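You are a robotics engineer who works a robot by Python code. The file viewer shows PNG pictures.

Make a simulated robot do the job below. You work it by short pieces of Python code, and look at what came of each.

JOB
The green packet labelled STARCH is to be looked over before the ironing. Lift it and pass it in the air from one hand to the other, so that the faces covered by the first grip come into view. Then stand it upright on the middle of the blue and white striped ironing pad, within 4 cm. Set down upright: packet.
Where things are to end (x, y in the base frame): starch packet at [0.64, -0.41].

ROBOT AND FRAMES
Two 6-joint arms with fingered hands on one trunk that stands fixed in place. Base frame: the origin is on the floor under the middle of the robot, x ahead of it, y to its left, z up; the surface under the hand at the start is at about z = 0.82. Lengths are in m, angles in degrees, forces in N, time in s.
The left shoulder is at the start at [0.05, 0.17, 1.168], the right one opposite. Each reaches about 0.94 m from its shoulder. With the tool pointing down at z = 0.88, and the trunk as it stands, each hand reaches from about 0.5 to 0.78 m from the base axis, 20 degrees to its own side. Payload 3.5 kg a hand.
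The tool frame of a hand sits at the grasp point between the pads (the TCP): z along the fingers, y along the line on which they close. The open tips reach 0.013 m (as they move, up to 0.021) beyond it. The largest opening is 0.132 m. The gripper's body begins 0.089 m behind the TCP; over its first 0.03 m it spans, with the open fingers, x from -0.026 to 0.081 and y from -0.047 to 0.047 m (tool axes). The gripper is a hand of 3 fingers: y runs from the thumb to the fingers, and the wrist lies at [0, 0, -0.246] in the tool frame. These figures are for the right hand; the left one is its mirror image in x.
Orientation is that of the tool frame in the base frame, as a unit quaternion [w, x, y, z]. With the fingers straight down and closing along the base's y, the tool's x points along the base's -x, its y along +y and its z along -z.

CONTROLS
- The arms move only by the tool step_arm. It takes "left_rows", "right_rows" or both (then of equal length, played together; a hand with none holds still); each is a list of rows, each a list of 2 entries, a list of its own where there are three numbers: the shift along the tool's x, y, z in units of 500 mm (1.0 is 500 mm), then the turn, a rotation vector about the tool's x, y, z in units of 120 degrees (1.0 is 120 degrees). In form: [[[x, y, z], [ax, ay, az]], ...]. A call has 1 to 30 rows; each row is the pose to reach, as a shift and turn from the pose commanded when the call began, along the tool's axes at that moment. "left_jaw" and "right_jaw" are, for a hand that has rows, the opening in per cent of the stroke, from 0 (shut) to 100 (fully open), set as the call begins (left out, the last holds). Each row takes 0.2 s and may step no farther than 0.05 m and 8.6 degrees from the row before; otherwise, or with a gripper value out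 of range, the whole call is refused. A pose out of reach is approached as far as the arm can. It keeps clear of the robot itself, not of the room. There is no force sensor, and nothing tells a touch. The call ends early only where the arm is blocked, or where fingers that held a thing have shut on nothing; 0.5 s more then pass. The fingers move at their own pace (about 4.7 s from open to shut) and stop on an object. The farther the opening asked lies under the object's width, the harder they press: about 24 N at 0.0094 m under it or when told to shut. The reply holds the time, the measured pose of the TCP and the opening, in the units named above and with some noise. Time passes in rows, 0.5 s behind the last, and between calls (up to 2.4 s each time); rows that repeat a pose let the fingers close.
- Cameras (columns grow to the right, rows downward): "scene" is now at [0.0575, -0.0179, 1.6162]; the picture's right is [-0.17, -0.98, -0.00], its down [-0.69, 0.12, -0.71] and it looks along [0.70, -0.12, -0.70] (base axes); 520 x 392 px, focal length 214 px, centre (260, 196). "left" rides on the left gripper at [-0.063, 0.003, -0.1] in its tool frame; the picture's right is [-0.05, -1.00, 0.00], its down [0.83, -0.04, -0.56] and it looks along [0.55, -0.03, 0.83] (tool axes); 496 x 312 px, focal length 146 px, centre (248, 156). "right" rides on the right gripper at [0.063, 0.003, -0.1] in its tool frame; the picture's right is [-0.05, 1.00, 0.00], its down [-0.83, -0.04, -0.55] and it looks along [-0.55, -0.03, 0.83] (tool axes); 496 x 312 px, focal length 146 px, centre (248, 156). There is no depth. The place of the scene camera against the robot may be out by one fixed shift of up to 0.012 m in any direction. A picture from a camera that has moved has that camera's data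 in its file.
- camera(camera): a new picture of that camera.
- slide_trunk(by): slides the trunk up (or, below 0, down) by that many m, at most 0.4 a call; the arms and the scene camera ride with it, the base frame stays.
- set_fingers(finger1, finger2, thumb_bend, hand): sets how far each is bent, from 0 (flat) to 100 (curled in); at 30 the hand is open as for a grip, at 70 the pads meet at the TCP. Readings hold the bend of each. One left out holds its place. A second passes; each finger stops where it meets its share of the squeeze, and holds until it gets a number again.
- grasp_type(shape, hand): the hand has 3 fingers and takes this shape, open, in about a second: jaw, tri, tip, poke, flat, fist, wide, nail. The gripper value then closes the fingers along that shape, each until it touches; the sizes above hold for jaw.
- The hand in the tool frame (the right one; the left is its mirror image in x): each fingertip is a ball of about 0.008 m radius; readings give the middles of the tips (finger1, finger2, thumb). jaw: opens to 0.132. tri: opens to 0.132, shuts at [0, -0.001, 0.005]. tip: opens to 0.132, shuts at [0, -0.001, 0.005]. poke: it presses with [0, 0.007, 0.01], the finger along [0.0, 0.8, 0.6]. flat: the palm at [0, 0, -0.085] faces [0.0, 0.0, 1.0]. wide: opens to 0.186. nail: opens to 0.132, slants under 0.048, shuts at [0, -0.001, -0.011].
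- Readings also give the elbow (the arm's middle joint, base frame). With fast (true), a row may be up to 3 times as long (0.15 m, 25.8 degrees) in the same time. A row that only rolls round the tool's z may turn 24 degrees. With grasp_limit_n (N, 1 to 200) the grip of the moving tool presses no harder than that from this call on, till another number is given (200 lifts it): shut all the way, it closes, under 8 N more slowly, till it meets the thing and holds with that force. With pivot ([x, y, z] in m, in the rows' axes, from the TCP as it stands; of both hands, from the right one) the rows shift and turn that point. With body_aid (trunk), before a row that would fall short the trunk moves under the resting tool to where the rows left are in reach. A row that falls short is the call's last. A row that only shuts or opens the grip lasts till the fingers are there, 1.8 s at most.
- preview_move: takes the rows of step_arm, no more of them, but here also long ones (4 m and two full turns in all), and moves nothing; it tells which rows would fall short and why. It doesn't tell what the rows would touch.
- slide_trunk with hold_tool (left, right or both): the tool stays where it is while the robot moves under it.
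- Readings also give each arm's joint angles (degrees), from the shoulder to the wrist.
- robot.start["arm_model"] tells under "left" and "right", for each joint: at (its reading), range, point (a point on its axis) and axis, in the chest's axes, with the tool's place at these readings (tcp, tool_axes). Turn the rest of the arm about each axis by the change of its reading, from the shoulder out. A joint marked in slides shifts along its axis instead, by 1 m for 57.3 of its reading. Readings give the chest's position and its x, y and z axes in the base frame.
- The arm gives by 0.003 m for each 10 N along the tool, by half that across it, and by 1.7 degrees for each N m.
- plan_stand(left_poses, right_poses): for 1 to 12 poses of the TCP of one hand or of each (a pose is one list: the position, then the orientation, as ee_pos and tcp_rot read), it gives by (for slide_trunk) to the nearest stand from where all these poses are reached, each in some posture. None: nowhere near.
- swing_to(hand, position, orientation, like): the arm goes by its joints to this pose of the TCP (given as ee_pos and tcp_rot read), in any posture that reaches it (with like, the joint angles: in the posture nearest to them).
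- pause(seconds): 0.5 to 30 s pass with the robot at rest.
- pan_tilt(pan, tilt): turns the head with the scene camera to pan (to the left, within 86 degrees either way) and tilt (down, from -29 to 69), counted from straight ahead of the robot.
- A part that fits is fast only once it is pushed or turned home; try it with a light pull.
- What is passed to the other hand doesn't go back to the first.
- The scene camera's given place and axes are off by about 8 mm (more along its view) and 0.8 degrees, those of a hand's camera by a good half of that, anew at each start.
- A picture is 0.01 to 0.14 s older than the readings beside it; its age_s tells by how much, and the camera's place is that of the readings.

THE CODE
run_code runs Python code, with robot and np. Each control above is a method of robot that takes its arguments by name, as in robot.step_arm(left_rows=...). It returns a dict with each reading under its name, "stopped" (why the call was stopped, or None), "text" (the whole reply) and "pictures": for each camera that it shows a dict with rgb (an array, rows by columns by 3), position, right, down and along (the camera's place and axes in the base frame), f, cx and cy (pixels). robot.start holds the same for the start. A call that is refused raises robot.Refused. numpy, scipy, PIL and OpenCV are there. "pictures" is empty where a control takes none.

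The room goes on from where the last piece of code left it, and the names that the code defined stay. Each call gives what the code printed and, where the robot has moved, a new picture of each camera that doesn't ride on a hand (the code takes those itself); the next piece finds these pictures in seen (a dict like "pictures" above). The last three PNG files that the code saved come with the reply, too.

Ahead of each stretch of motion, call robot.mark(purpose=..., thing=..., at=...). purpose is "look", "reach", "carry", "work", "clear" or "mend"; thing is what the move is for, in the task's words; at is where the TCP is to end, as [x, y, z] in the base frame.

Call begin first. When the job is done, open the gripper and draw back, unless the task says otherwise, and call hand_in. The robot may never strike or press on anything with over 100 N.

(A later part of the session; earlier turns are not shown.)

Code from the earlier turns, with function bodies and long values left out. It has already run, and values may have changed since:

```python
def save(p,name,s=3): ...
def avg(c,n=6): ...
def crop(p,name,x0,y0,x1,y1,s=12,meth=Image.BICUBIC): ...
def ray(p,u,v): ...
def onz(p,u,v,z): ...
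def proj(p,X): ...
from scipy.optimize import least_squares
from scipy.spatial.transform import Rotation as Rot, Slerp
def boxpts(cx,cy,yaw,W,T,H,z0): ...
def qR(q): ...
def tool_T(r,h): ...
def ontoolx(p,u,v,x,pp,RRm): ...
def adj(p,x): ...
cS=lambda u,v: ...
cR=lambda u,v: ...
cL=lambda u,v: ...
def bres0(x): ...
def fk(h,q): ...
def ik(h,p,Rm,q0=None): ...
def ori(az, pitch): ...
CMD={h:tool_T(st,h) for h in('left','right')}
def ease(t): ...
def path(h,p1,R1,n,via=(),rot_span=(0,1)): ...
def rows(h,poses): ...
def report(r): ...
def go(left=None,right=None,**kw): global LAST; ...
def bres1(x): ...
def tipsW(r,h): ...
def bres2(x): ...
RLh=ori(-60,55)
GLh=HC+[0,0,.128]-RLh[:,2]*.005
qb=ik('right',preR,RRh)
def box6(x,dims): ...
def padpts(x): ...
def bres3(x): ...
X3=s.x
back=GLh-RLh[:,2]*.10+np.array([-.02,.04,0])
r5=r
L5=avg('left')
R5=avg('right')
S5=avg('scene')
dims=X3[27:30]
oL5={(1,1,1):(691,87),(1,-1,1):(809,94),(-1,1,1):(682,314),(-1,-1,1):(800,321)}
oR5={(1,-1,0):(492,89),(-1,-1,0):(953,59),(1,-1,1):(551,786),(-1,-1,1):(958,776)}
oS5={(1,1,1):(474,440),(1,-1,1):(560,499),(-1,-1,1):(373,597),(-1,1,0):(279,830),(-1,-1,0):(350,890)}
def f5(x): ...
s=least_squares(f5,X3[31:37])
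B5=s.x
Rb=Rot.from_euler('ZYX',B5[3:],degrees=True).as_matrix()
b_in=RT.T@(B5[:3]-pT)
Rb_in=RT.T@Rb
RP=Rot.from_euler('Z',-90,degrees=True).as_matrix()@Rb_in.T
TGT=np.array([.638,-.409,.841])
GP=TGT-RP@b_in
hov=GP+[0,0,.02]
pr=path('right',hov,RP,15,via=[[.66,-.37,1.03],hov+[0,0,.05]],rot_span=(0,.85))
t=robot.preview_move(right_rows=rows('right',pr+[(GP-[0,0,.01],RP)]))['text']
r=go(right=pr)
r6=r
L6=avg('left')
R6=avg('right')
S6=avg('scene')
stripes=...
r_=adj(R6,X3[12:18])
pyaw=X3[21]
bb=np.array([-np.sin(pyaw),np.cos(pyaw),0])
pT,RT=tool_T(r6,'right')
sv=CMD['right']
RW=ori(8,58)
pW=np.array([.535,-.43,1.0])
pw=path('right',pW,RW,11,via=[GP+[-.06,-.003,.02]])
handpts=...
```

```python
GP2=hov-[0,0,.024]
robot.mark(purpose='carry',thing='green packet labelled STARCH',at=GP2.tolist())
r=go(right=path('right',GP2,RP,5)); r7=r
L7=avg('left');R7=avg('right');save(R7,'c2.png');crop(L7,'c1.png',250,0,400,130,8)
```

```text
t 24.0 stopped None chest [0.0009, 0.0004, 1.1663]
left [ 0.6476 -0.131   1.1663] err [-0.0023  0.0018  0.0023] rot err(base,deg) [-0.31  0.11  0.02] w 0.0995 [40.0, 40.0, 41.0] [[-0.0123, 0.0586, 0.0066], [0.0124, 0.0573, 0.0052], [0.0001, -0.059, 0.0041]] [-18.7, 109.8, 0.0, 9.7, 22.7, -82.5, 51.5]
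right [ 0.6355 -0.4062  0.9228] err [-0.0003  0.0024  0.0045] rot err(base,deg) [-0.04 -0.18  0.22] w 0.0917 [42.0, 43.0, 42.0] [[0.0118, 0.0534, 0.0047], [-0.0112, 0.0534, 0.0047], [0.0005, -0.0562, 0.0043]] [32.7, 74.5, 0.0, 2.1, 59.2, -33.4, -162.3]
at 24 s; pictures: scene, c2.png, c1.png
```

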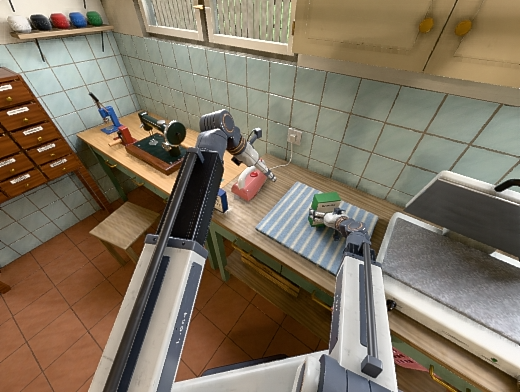

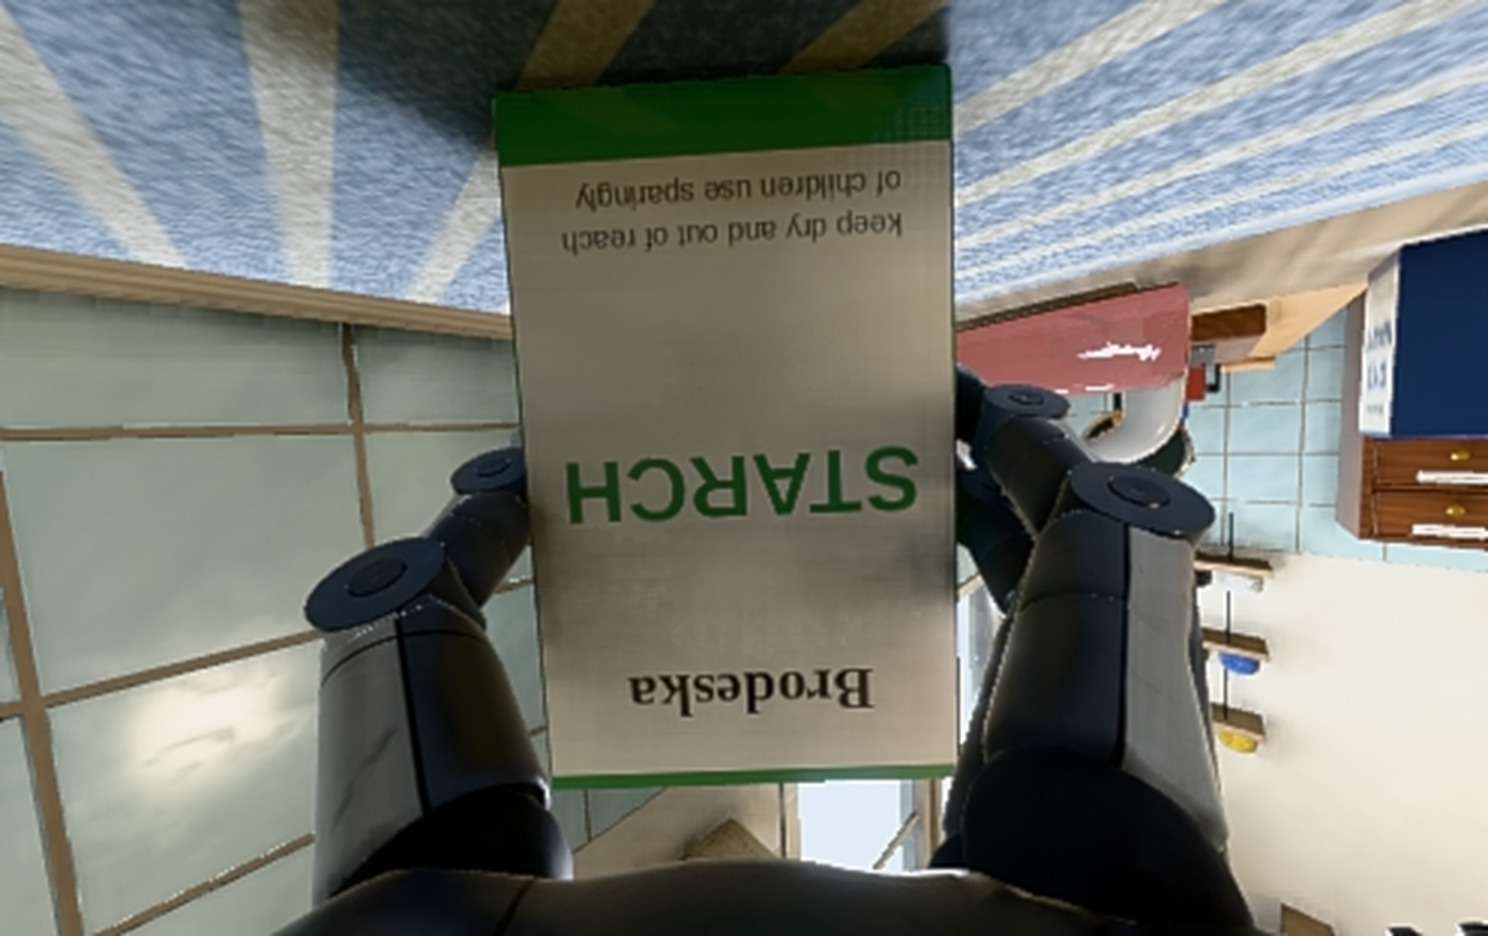

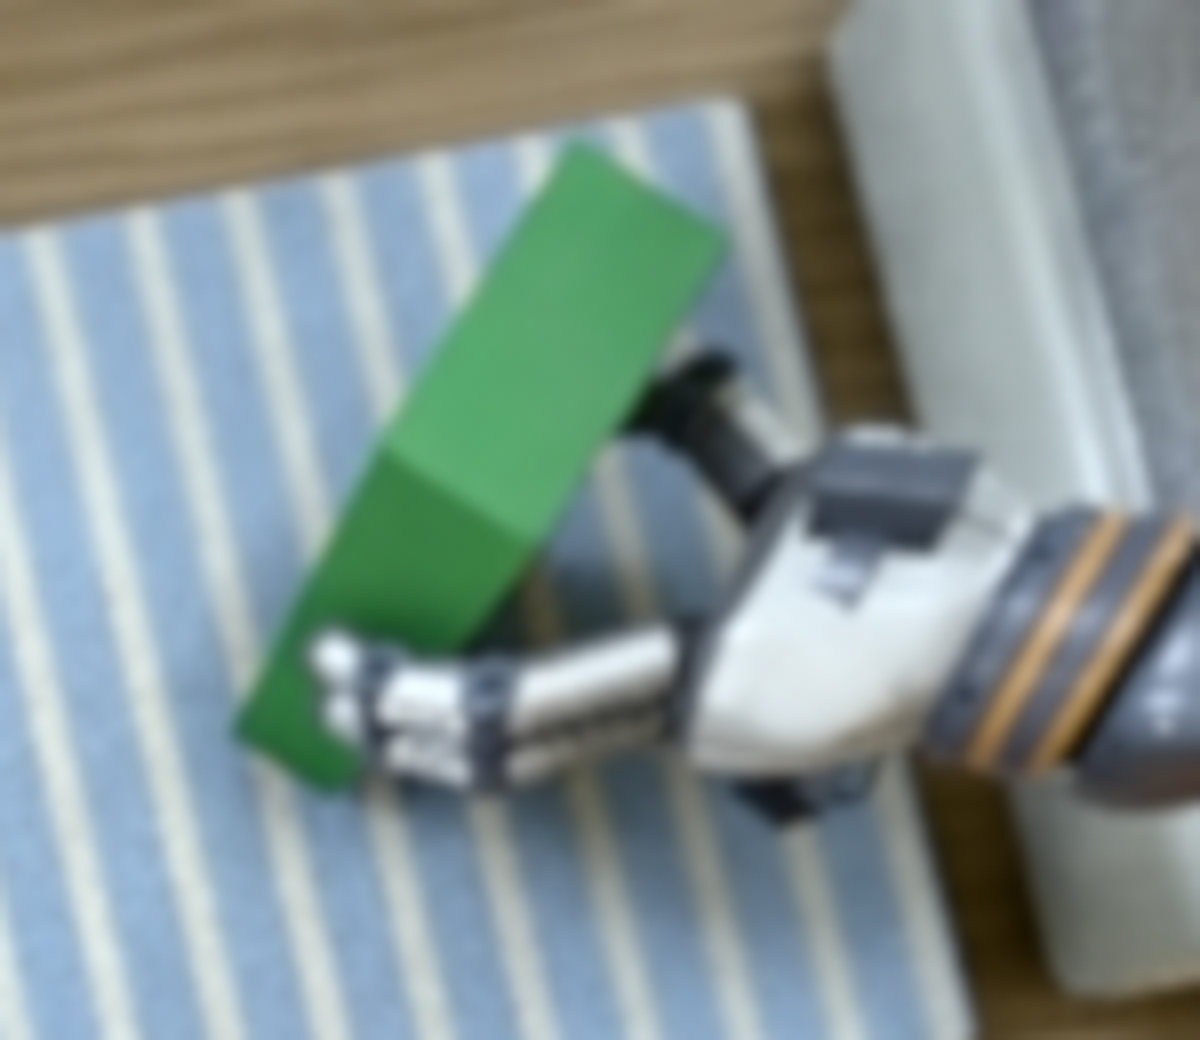

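```python
RW=ori(6,60); pW=np.array([.525,-.425,1.0])
pw=path('right',pW,RW,11,via=[GP2+[-.06,-.001,.022]])
t=robot.preview_move(right_rows=rows('right',pw))['text']; print(t)
assert t.startswith('every row')
robot.mark(purpose='clear',thing='green packet labelled STARCH',at=pW.tolist())
r=go(right=[CMD['right']],right_jaw=100)
assert r['right_grip_width']>.122
r=go(right=pw); r8=r
L8=avg('left');R8=avg('right');S8=avg('scene');save(L8,'c1.png');save(R8,'c2.png');crop(S8,'c3.png',200,140,400,300,6)
```

```text
every row is in reach
right fingertips at the last pose, as now bent (base frame): [[0.512, -0.372, 0.99], [0.532, -0.37, 1.002], [0.533, -0.479, 0.997]]
t 26.0 stopped None chest [0.0012, 0.0001, 1.1661]
left [ 0.6479 -0.1315  1.1661] err [-0.002   0.0013  0.0021] rot err(base,deg) [-0.31  0.11  0.02] w 0.0995 [40.0, 40.0, 41.0] [[-0.0123, 0.0586, 0.0066], [0.0124, 0.0573, 0.0052], [0.0001, -0.059, 0.0041]] [-18.7, 109.8, 0.0, 9.7, 22.7, -82.5, 51.5]
right [ 0.6362 -0.407   0.9181] err [ 0.0004  0.0016 -0.0002] rot err(base,deg) [ 0.17 -0.08  0.08] w 0.1316 [29.0, 30.0, 30.0] [[0.0126, 0.0742, 0.0065], [-0.0128, 0.0746, 0.0052], [-0.0002, -0.0756, 0.0041]] [32.6, 74.1, 0.0, 2.2, 59.4, -33.3, -162.4]
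t 28.7 stopped None chest [0.0012, -0.0, 1.1661]
left [ 0.6478 -0.1314  1.1662] err [-0.0021  0.0014  0.0022] rot err(base,deg) [-0.31  0.11  0.02] w 0.0995 [40.0, 40.0, 41.0] [[-0.0123, 0.0586, 0.0066], [0.0124, 0.0573, 0.0052], [0.0001, -0.059, 0.0041]] [-18.7, 109.8, 0.0, 9.7, 22.7, -82.5, 51.5]
right [ 0.5259 -0.4237  1.0016] err [0.0009 0.0013 0.0016] rot err(base,deg) [0.28 0.19 0.01] w 0.1316 [29.0, 30.0, 30.0] [[0.0126, 0.0742, 0.0065], [-0.0128, 0.0746, 0.0052], [-0.0002, -0.0756, 0.0041]] [37.1, 96.2, 0.0, 1.4, 20.8, -74.5, -134.6]
at 29 s; pictures: scene, c1.png, c2.png, c3.png
```

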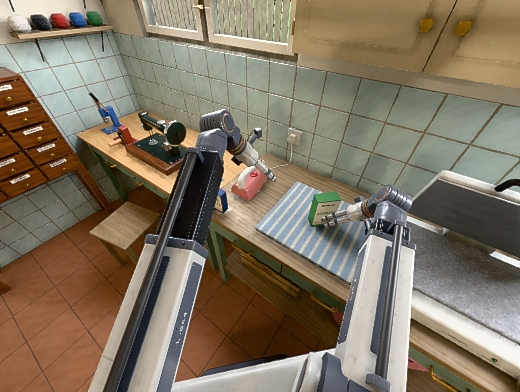

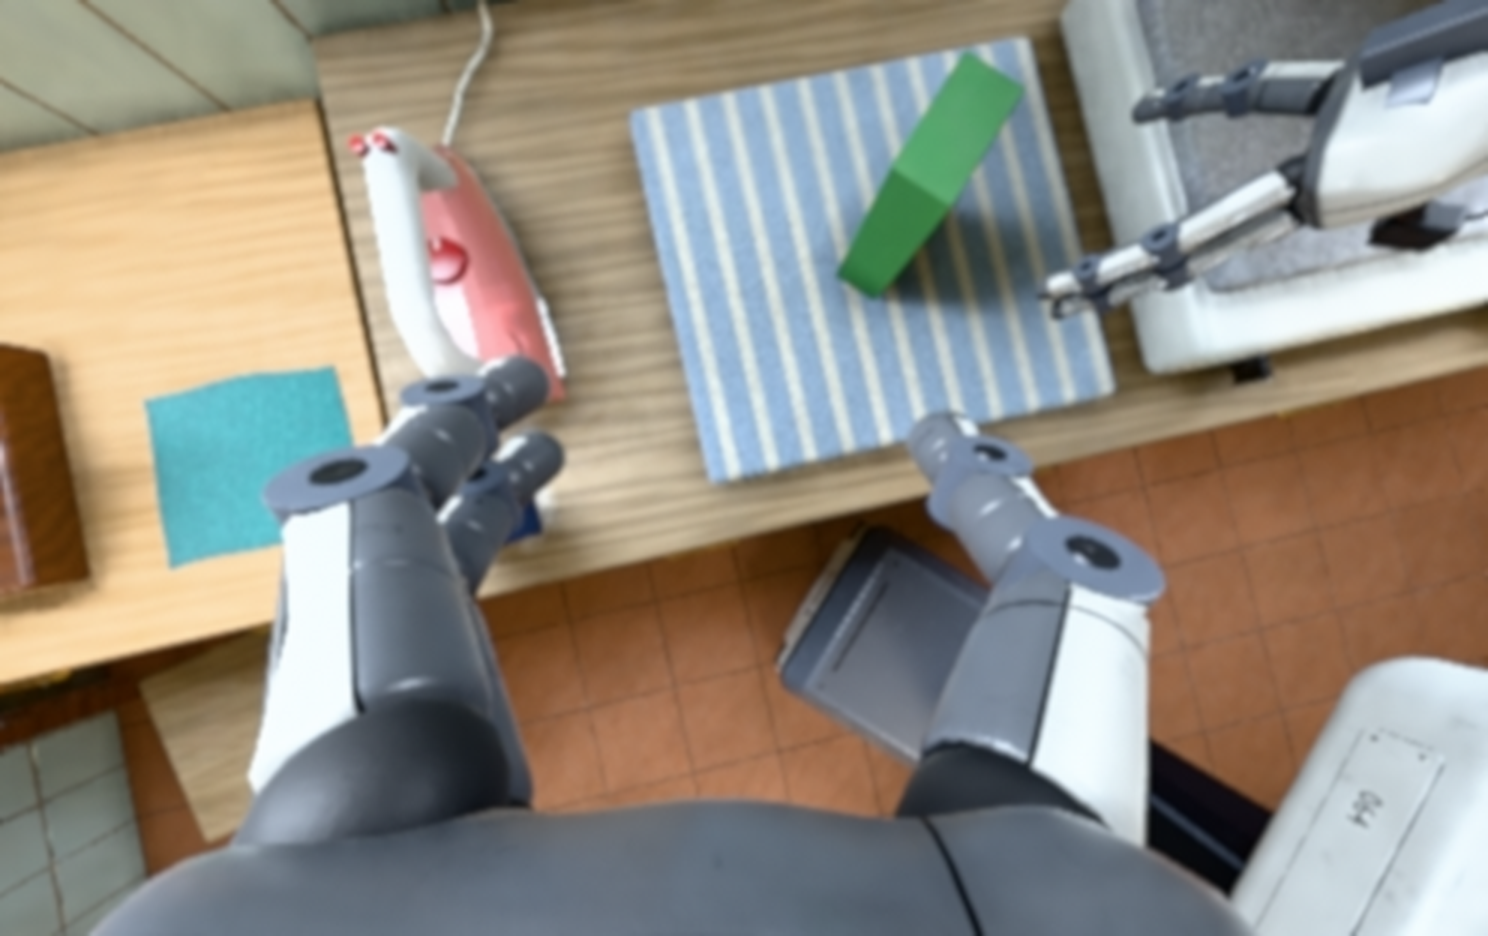

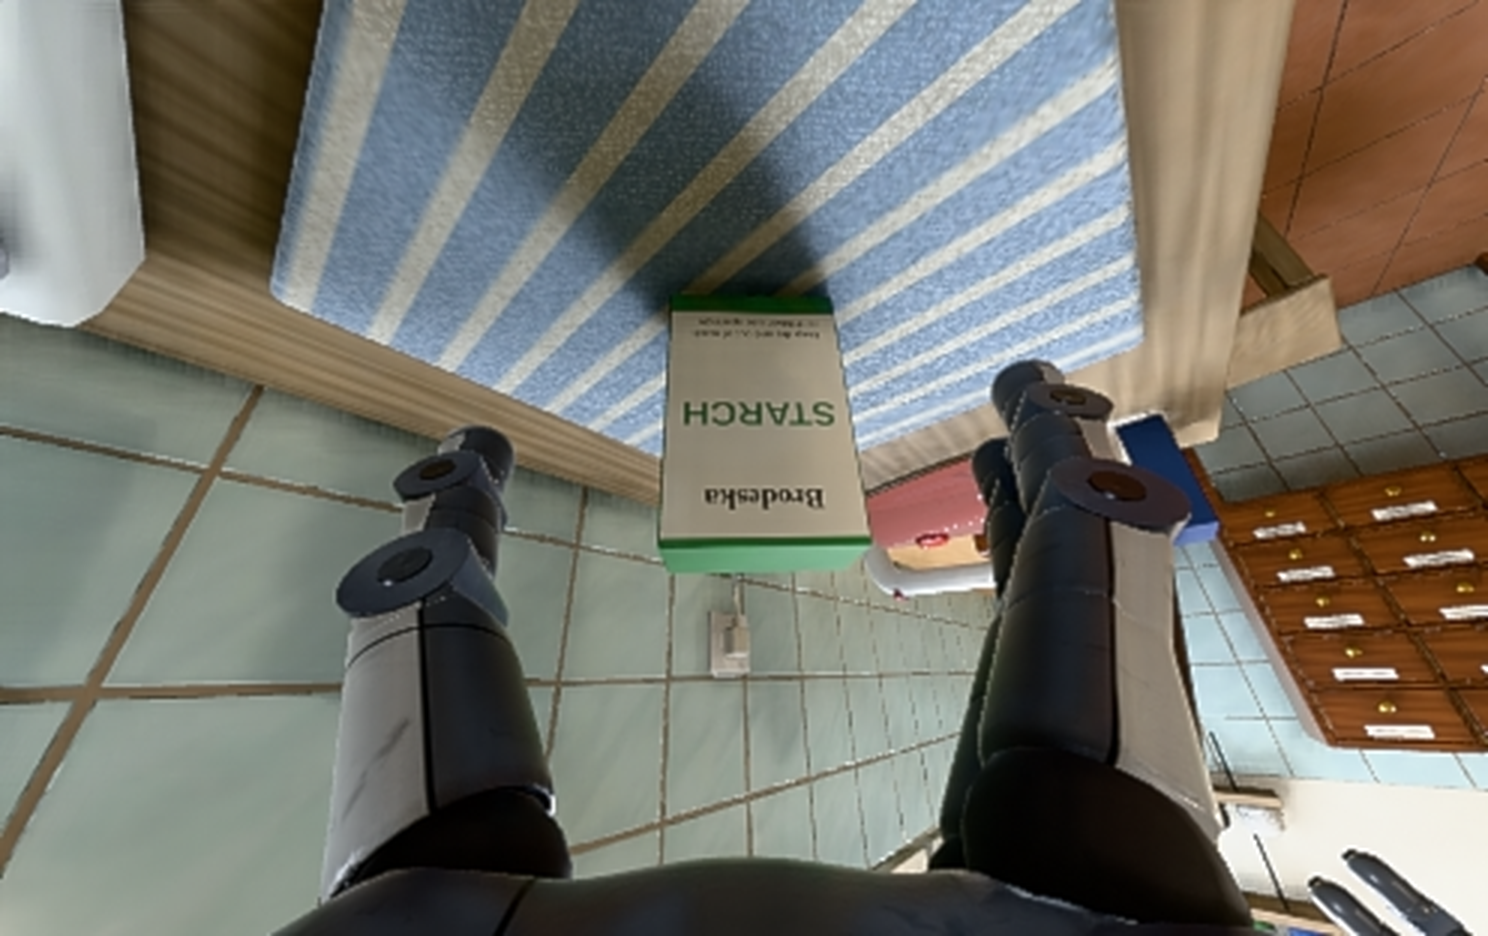

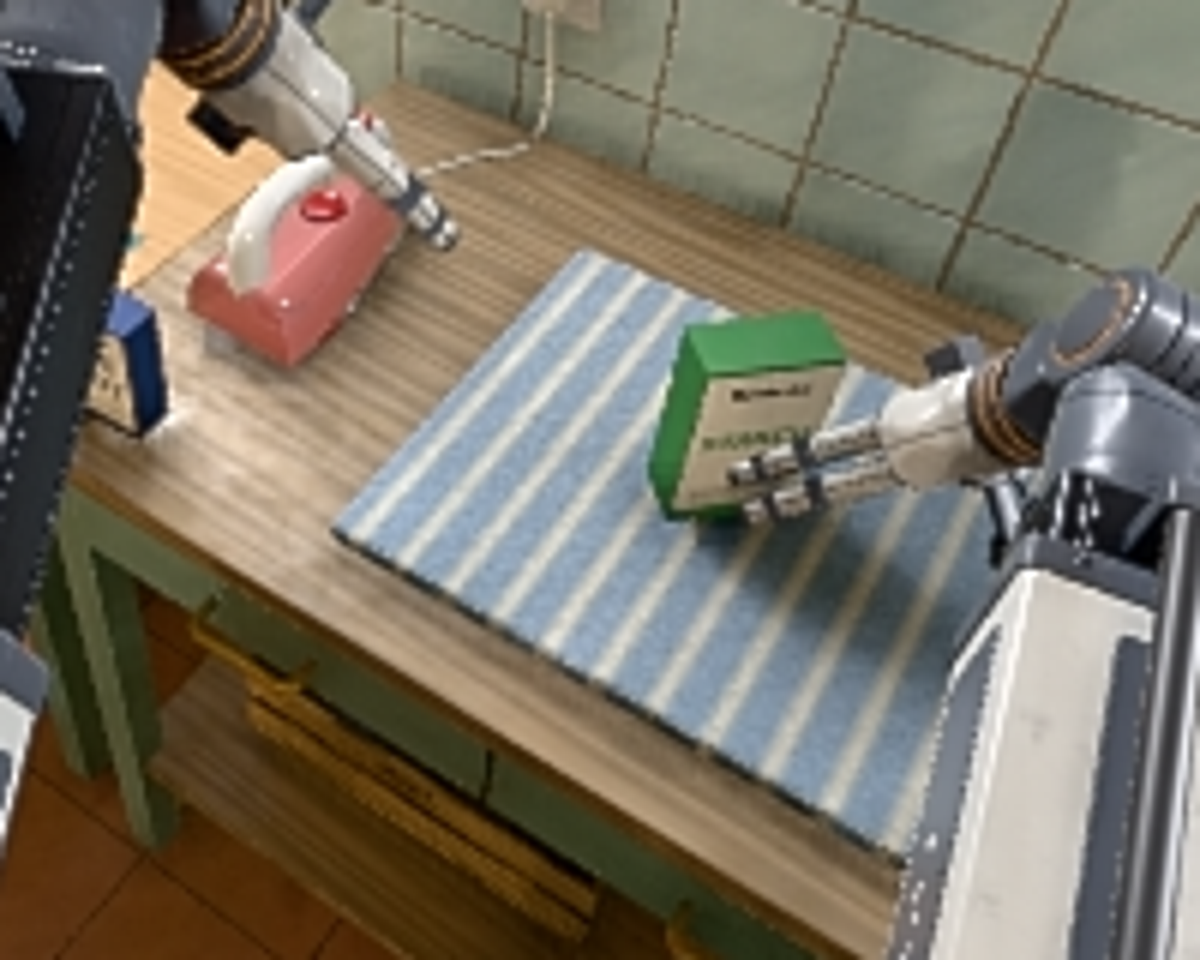

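```python
oL={(1,1,1):(967,50),(1,-1,1):(1024,88),(-1,1,1):(893,169),(-1,-1,1):(948,205),(-1,1,0):(836,275),(-1,-1,0):(875,299)}
oR={(1,-1,0):(670,295),(-1,-1,0):(831,297),(1,-1,1):(657,548),(-1,-1,1):(873,545),(1,1,1):(668,574),(-1,1,1):(848,570)}
s_,l_,r_=adj(S8,X3[:6]),adj(L8,X3[6:12]),adj(R8,X3[12:18])
def f8(x):
    B=box6(x,dims)
    return np.concatenate([proj(l_,B[k])-np.array(v)/3 for k,v in oL.items()]+[proj(r_,B[k])-np.array(v)/3 for k,v in oR.items()])
s=least_squares(f8,[.64,-.41,.84,-90,0,0]); print(s.x,np.abs(s.fun).max(),'off target',np.linalg.norm(s.x[:2]-[.64,-.41]))
print('pad middle',np.mean([onz(l_,u/3,v/3,.841) for u,v in[(629,112),(1029,37),(1116,392),(714,486)]],0))
print('tip gaps',[round(float(np.linalg.norm(np.maximum(np.abs(t-(s.x[:3]+[0,0,.079]))-[.024,.049,.079],0)))-.008,3) for h in('left','right') for t in tipsW(r8,h)])
```

```text
[  0.6388  -0.4091   0.8431 -89.9161  -0.551   -0.1132] 1.4448815777205084 off target 0.0015228176390806158
pad middle [ 0.64  -0.401  0.841]
tip gaps [0.292, 0.299, 0.248, 0.097, 0.076, 0.081]
at 29 s; pictures: none, as the robot has not moved
```

Request:
hand_in()

```text
Handed in.
```

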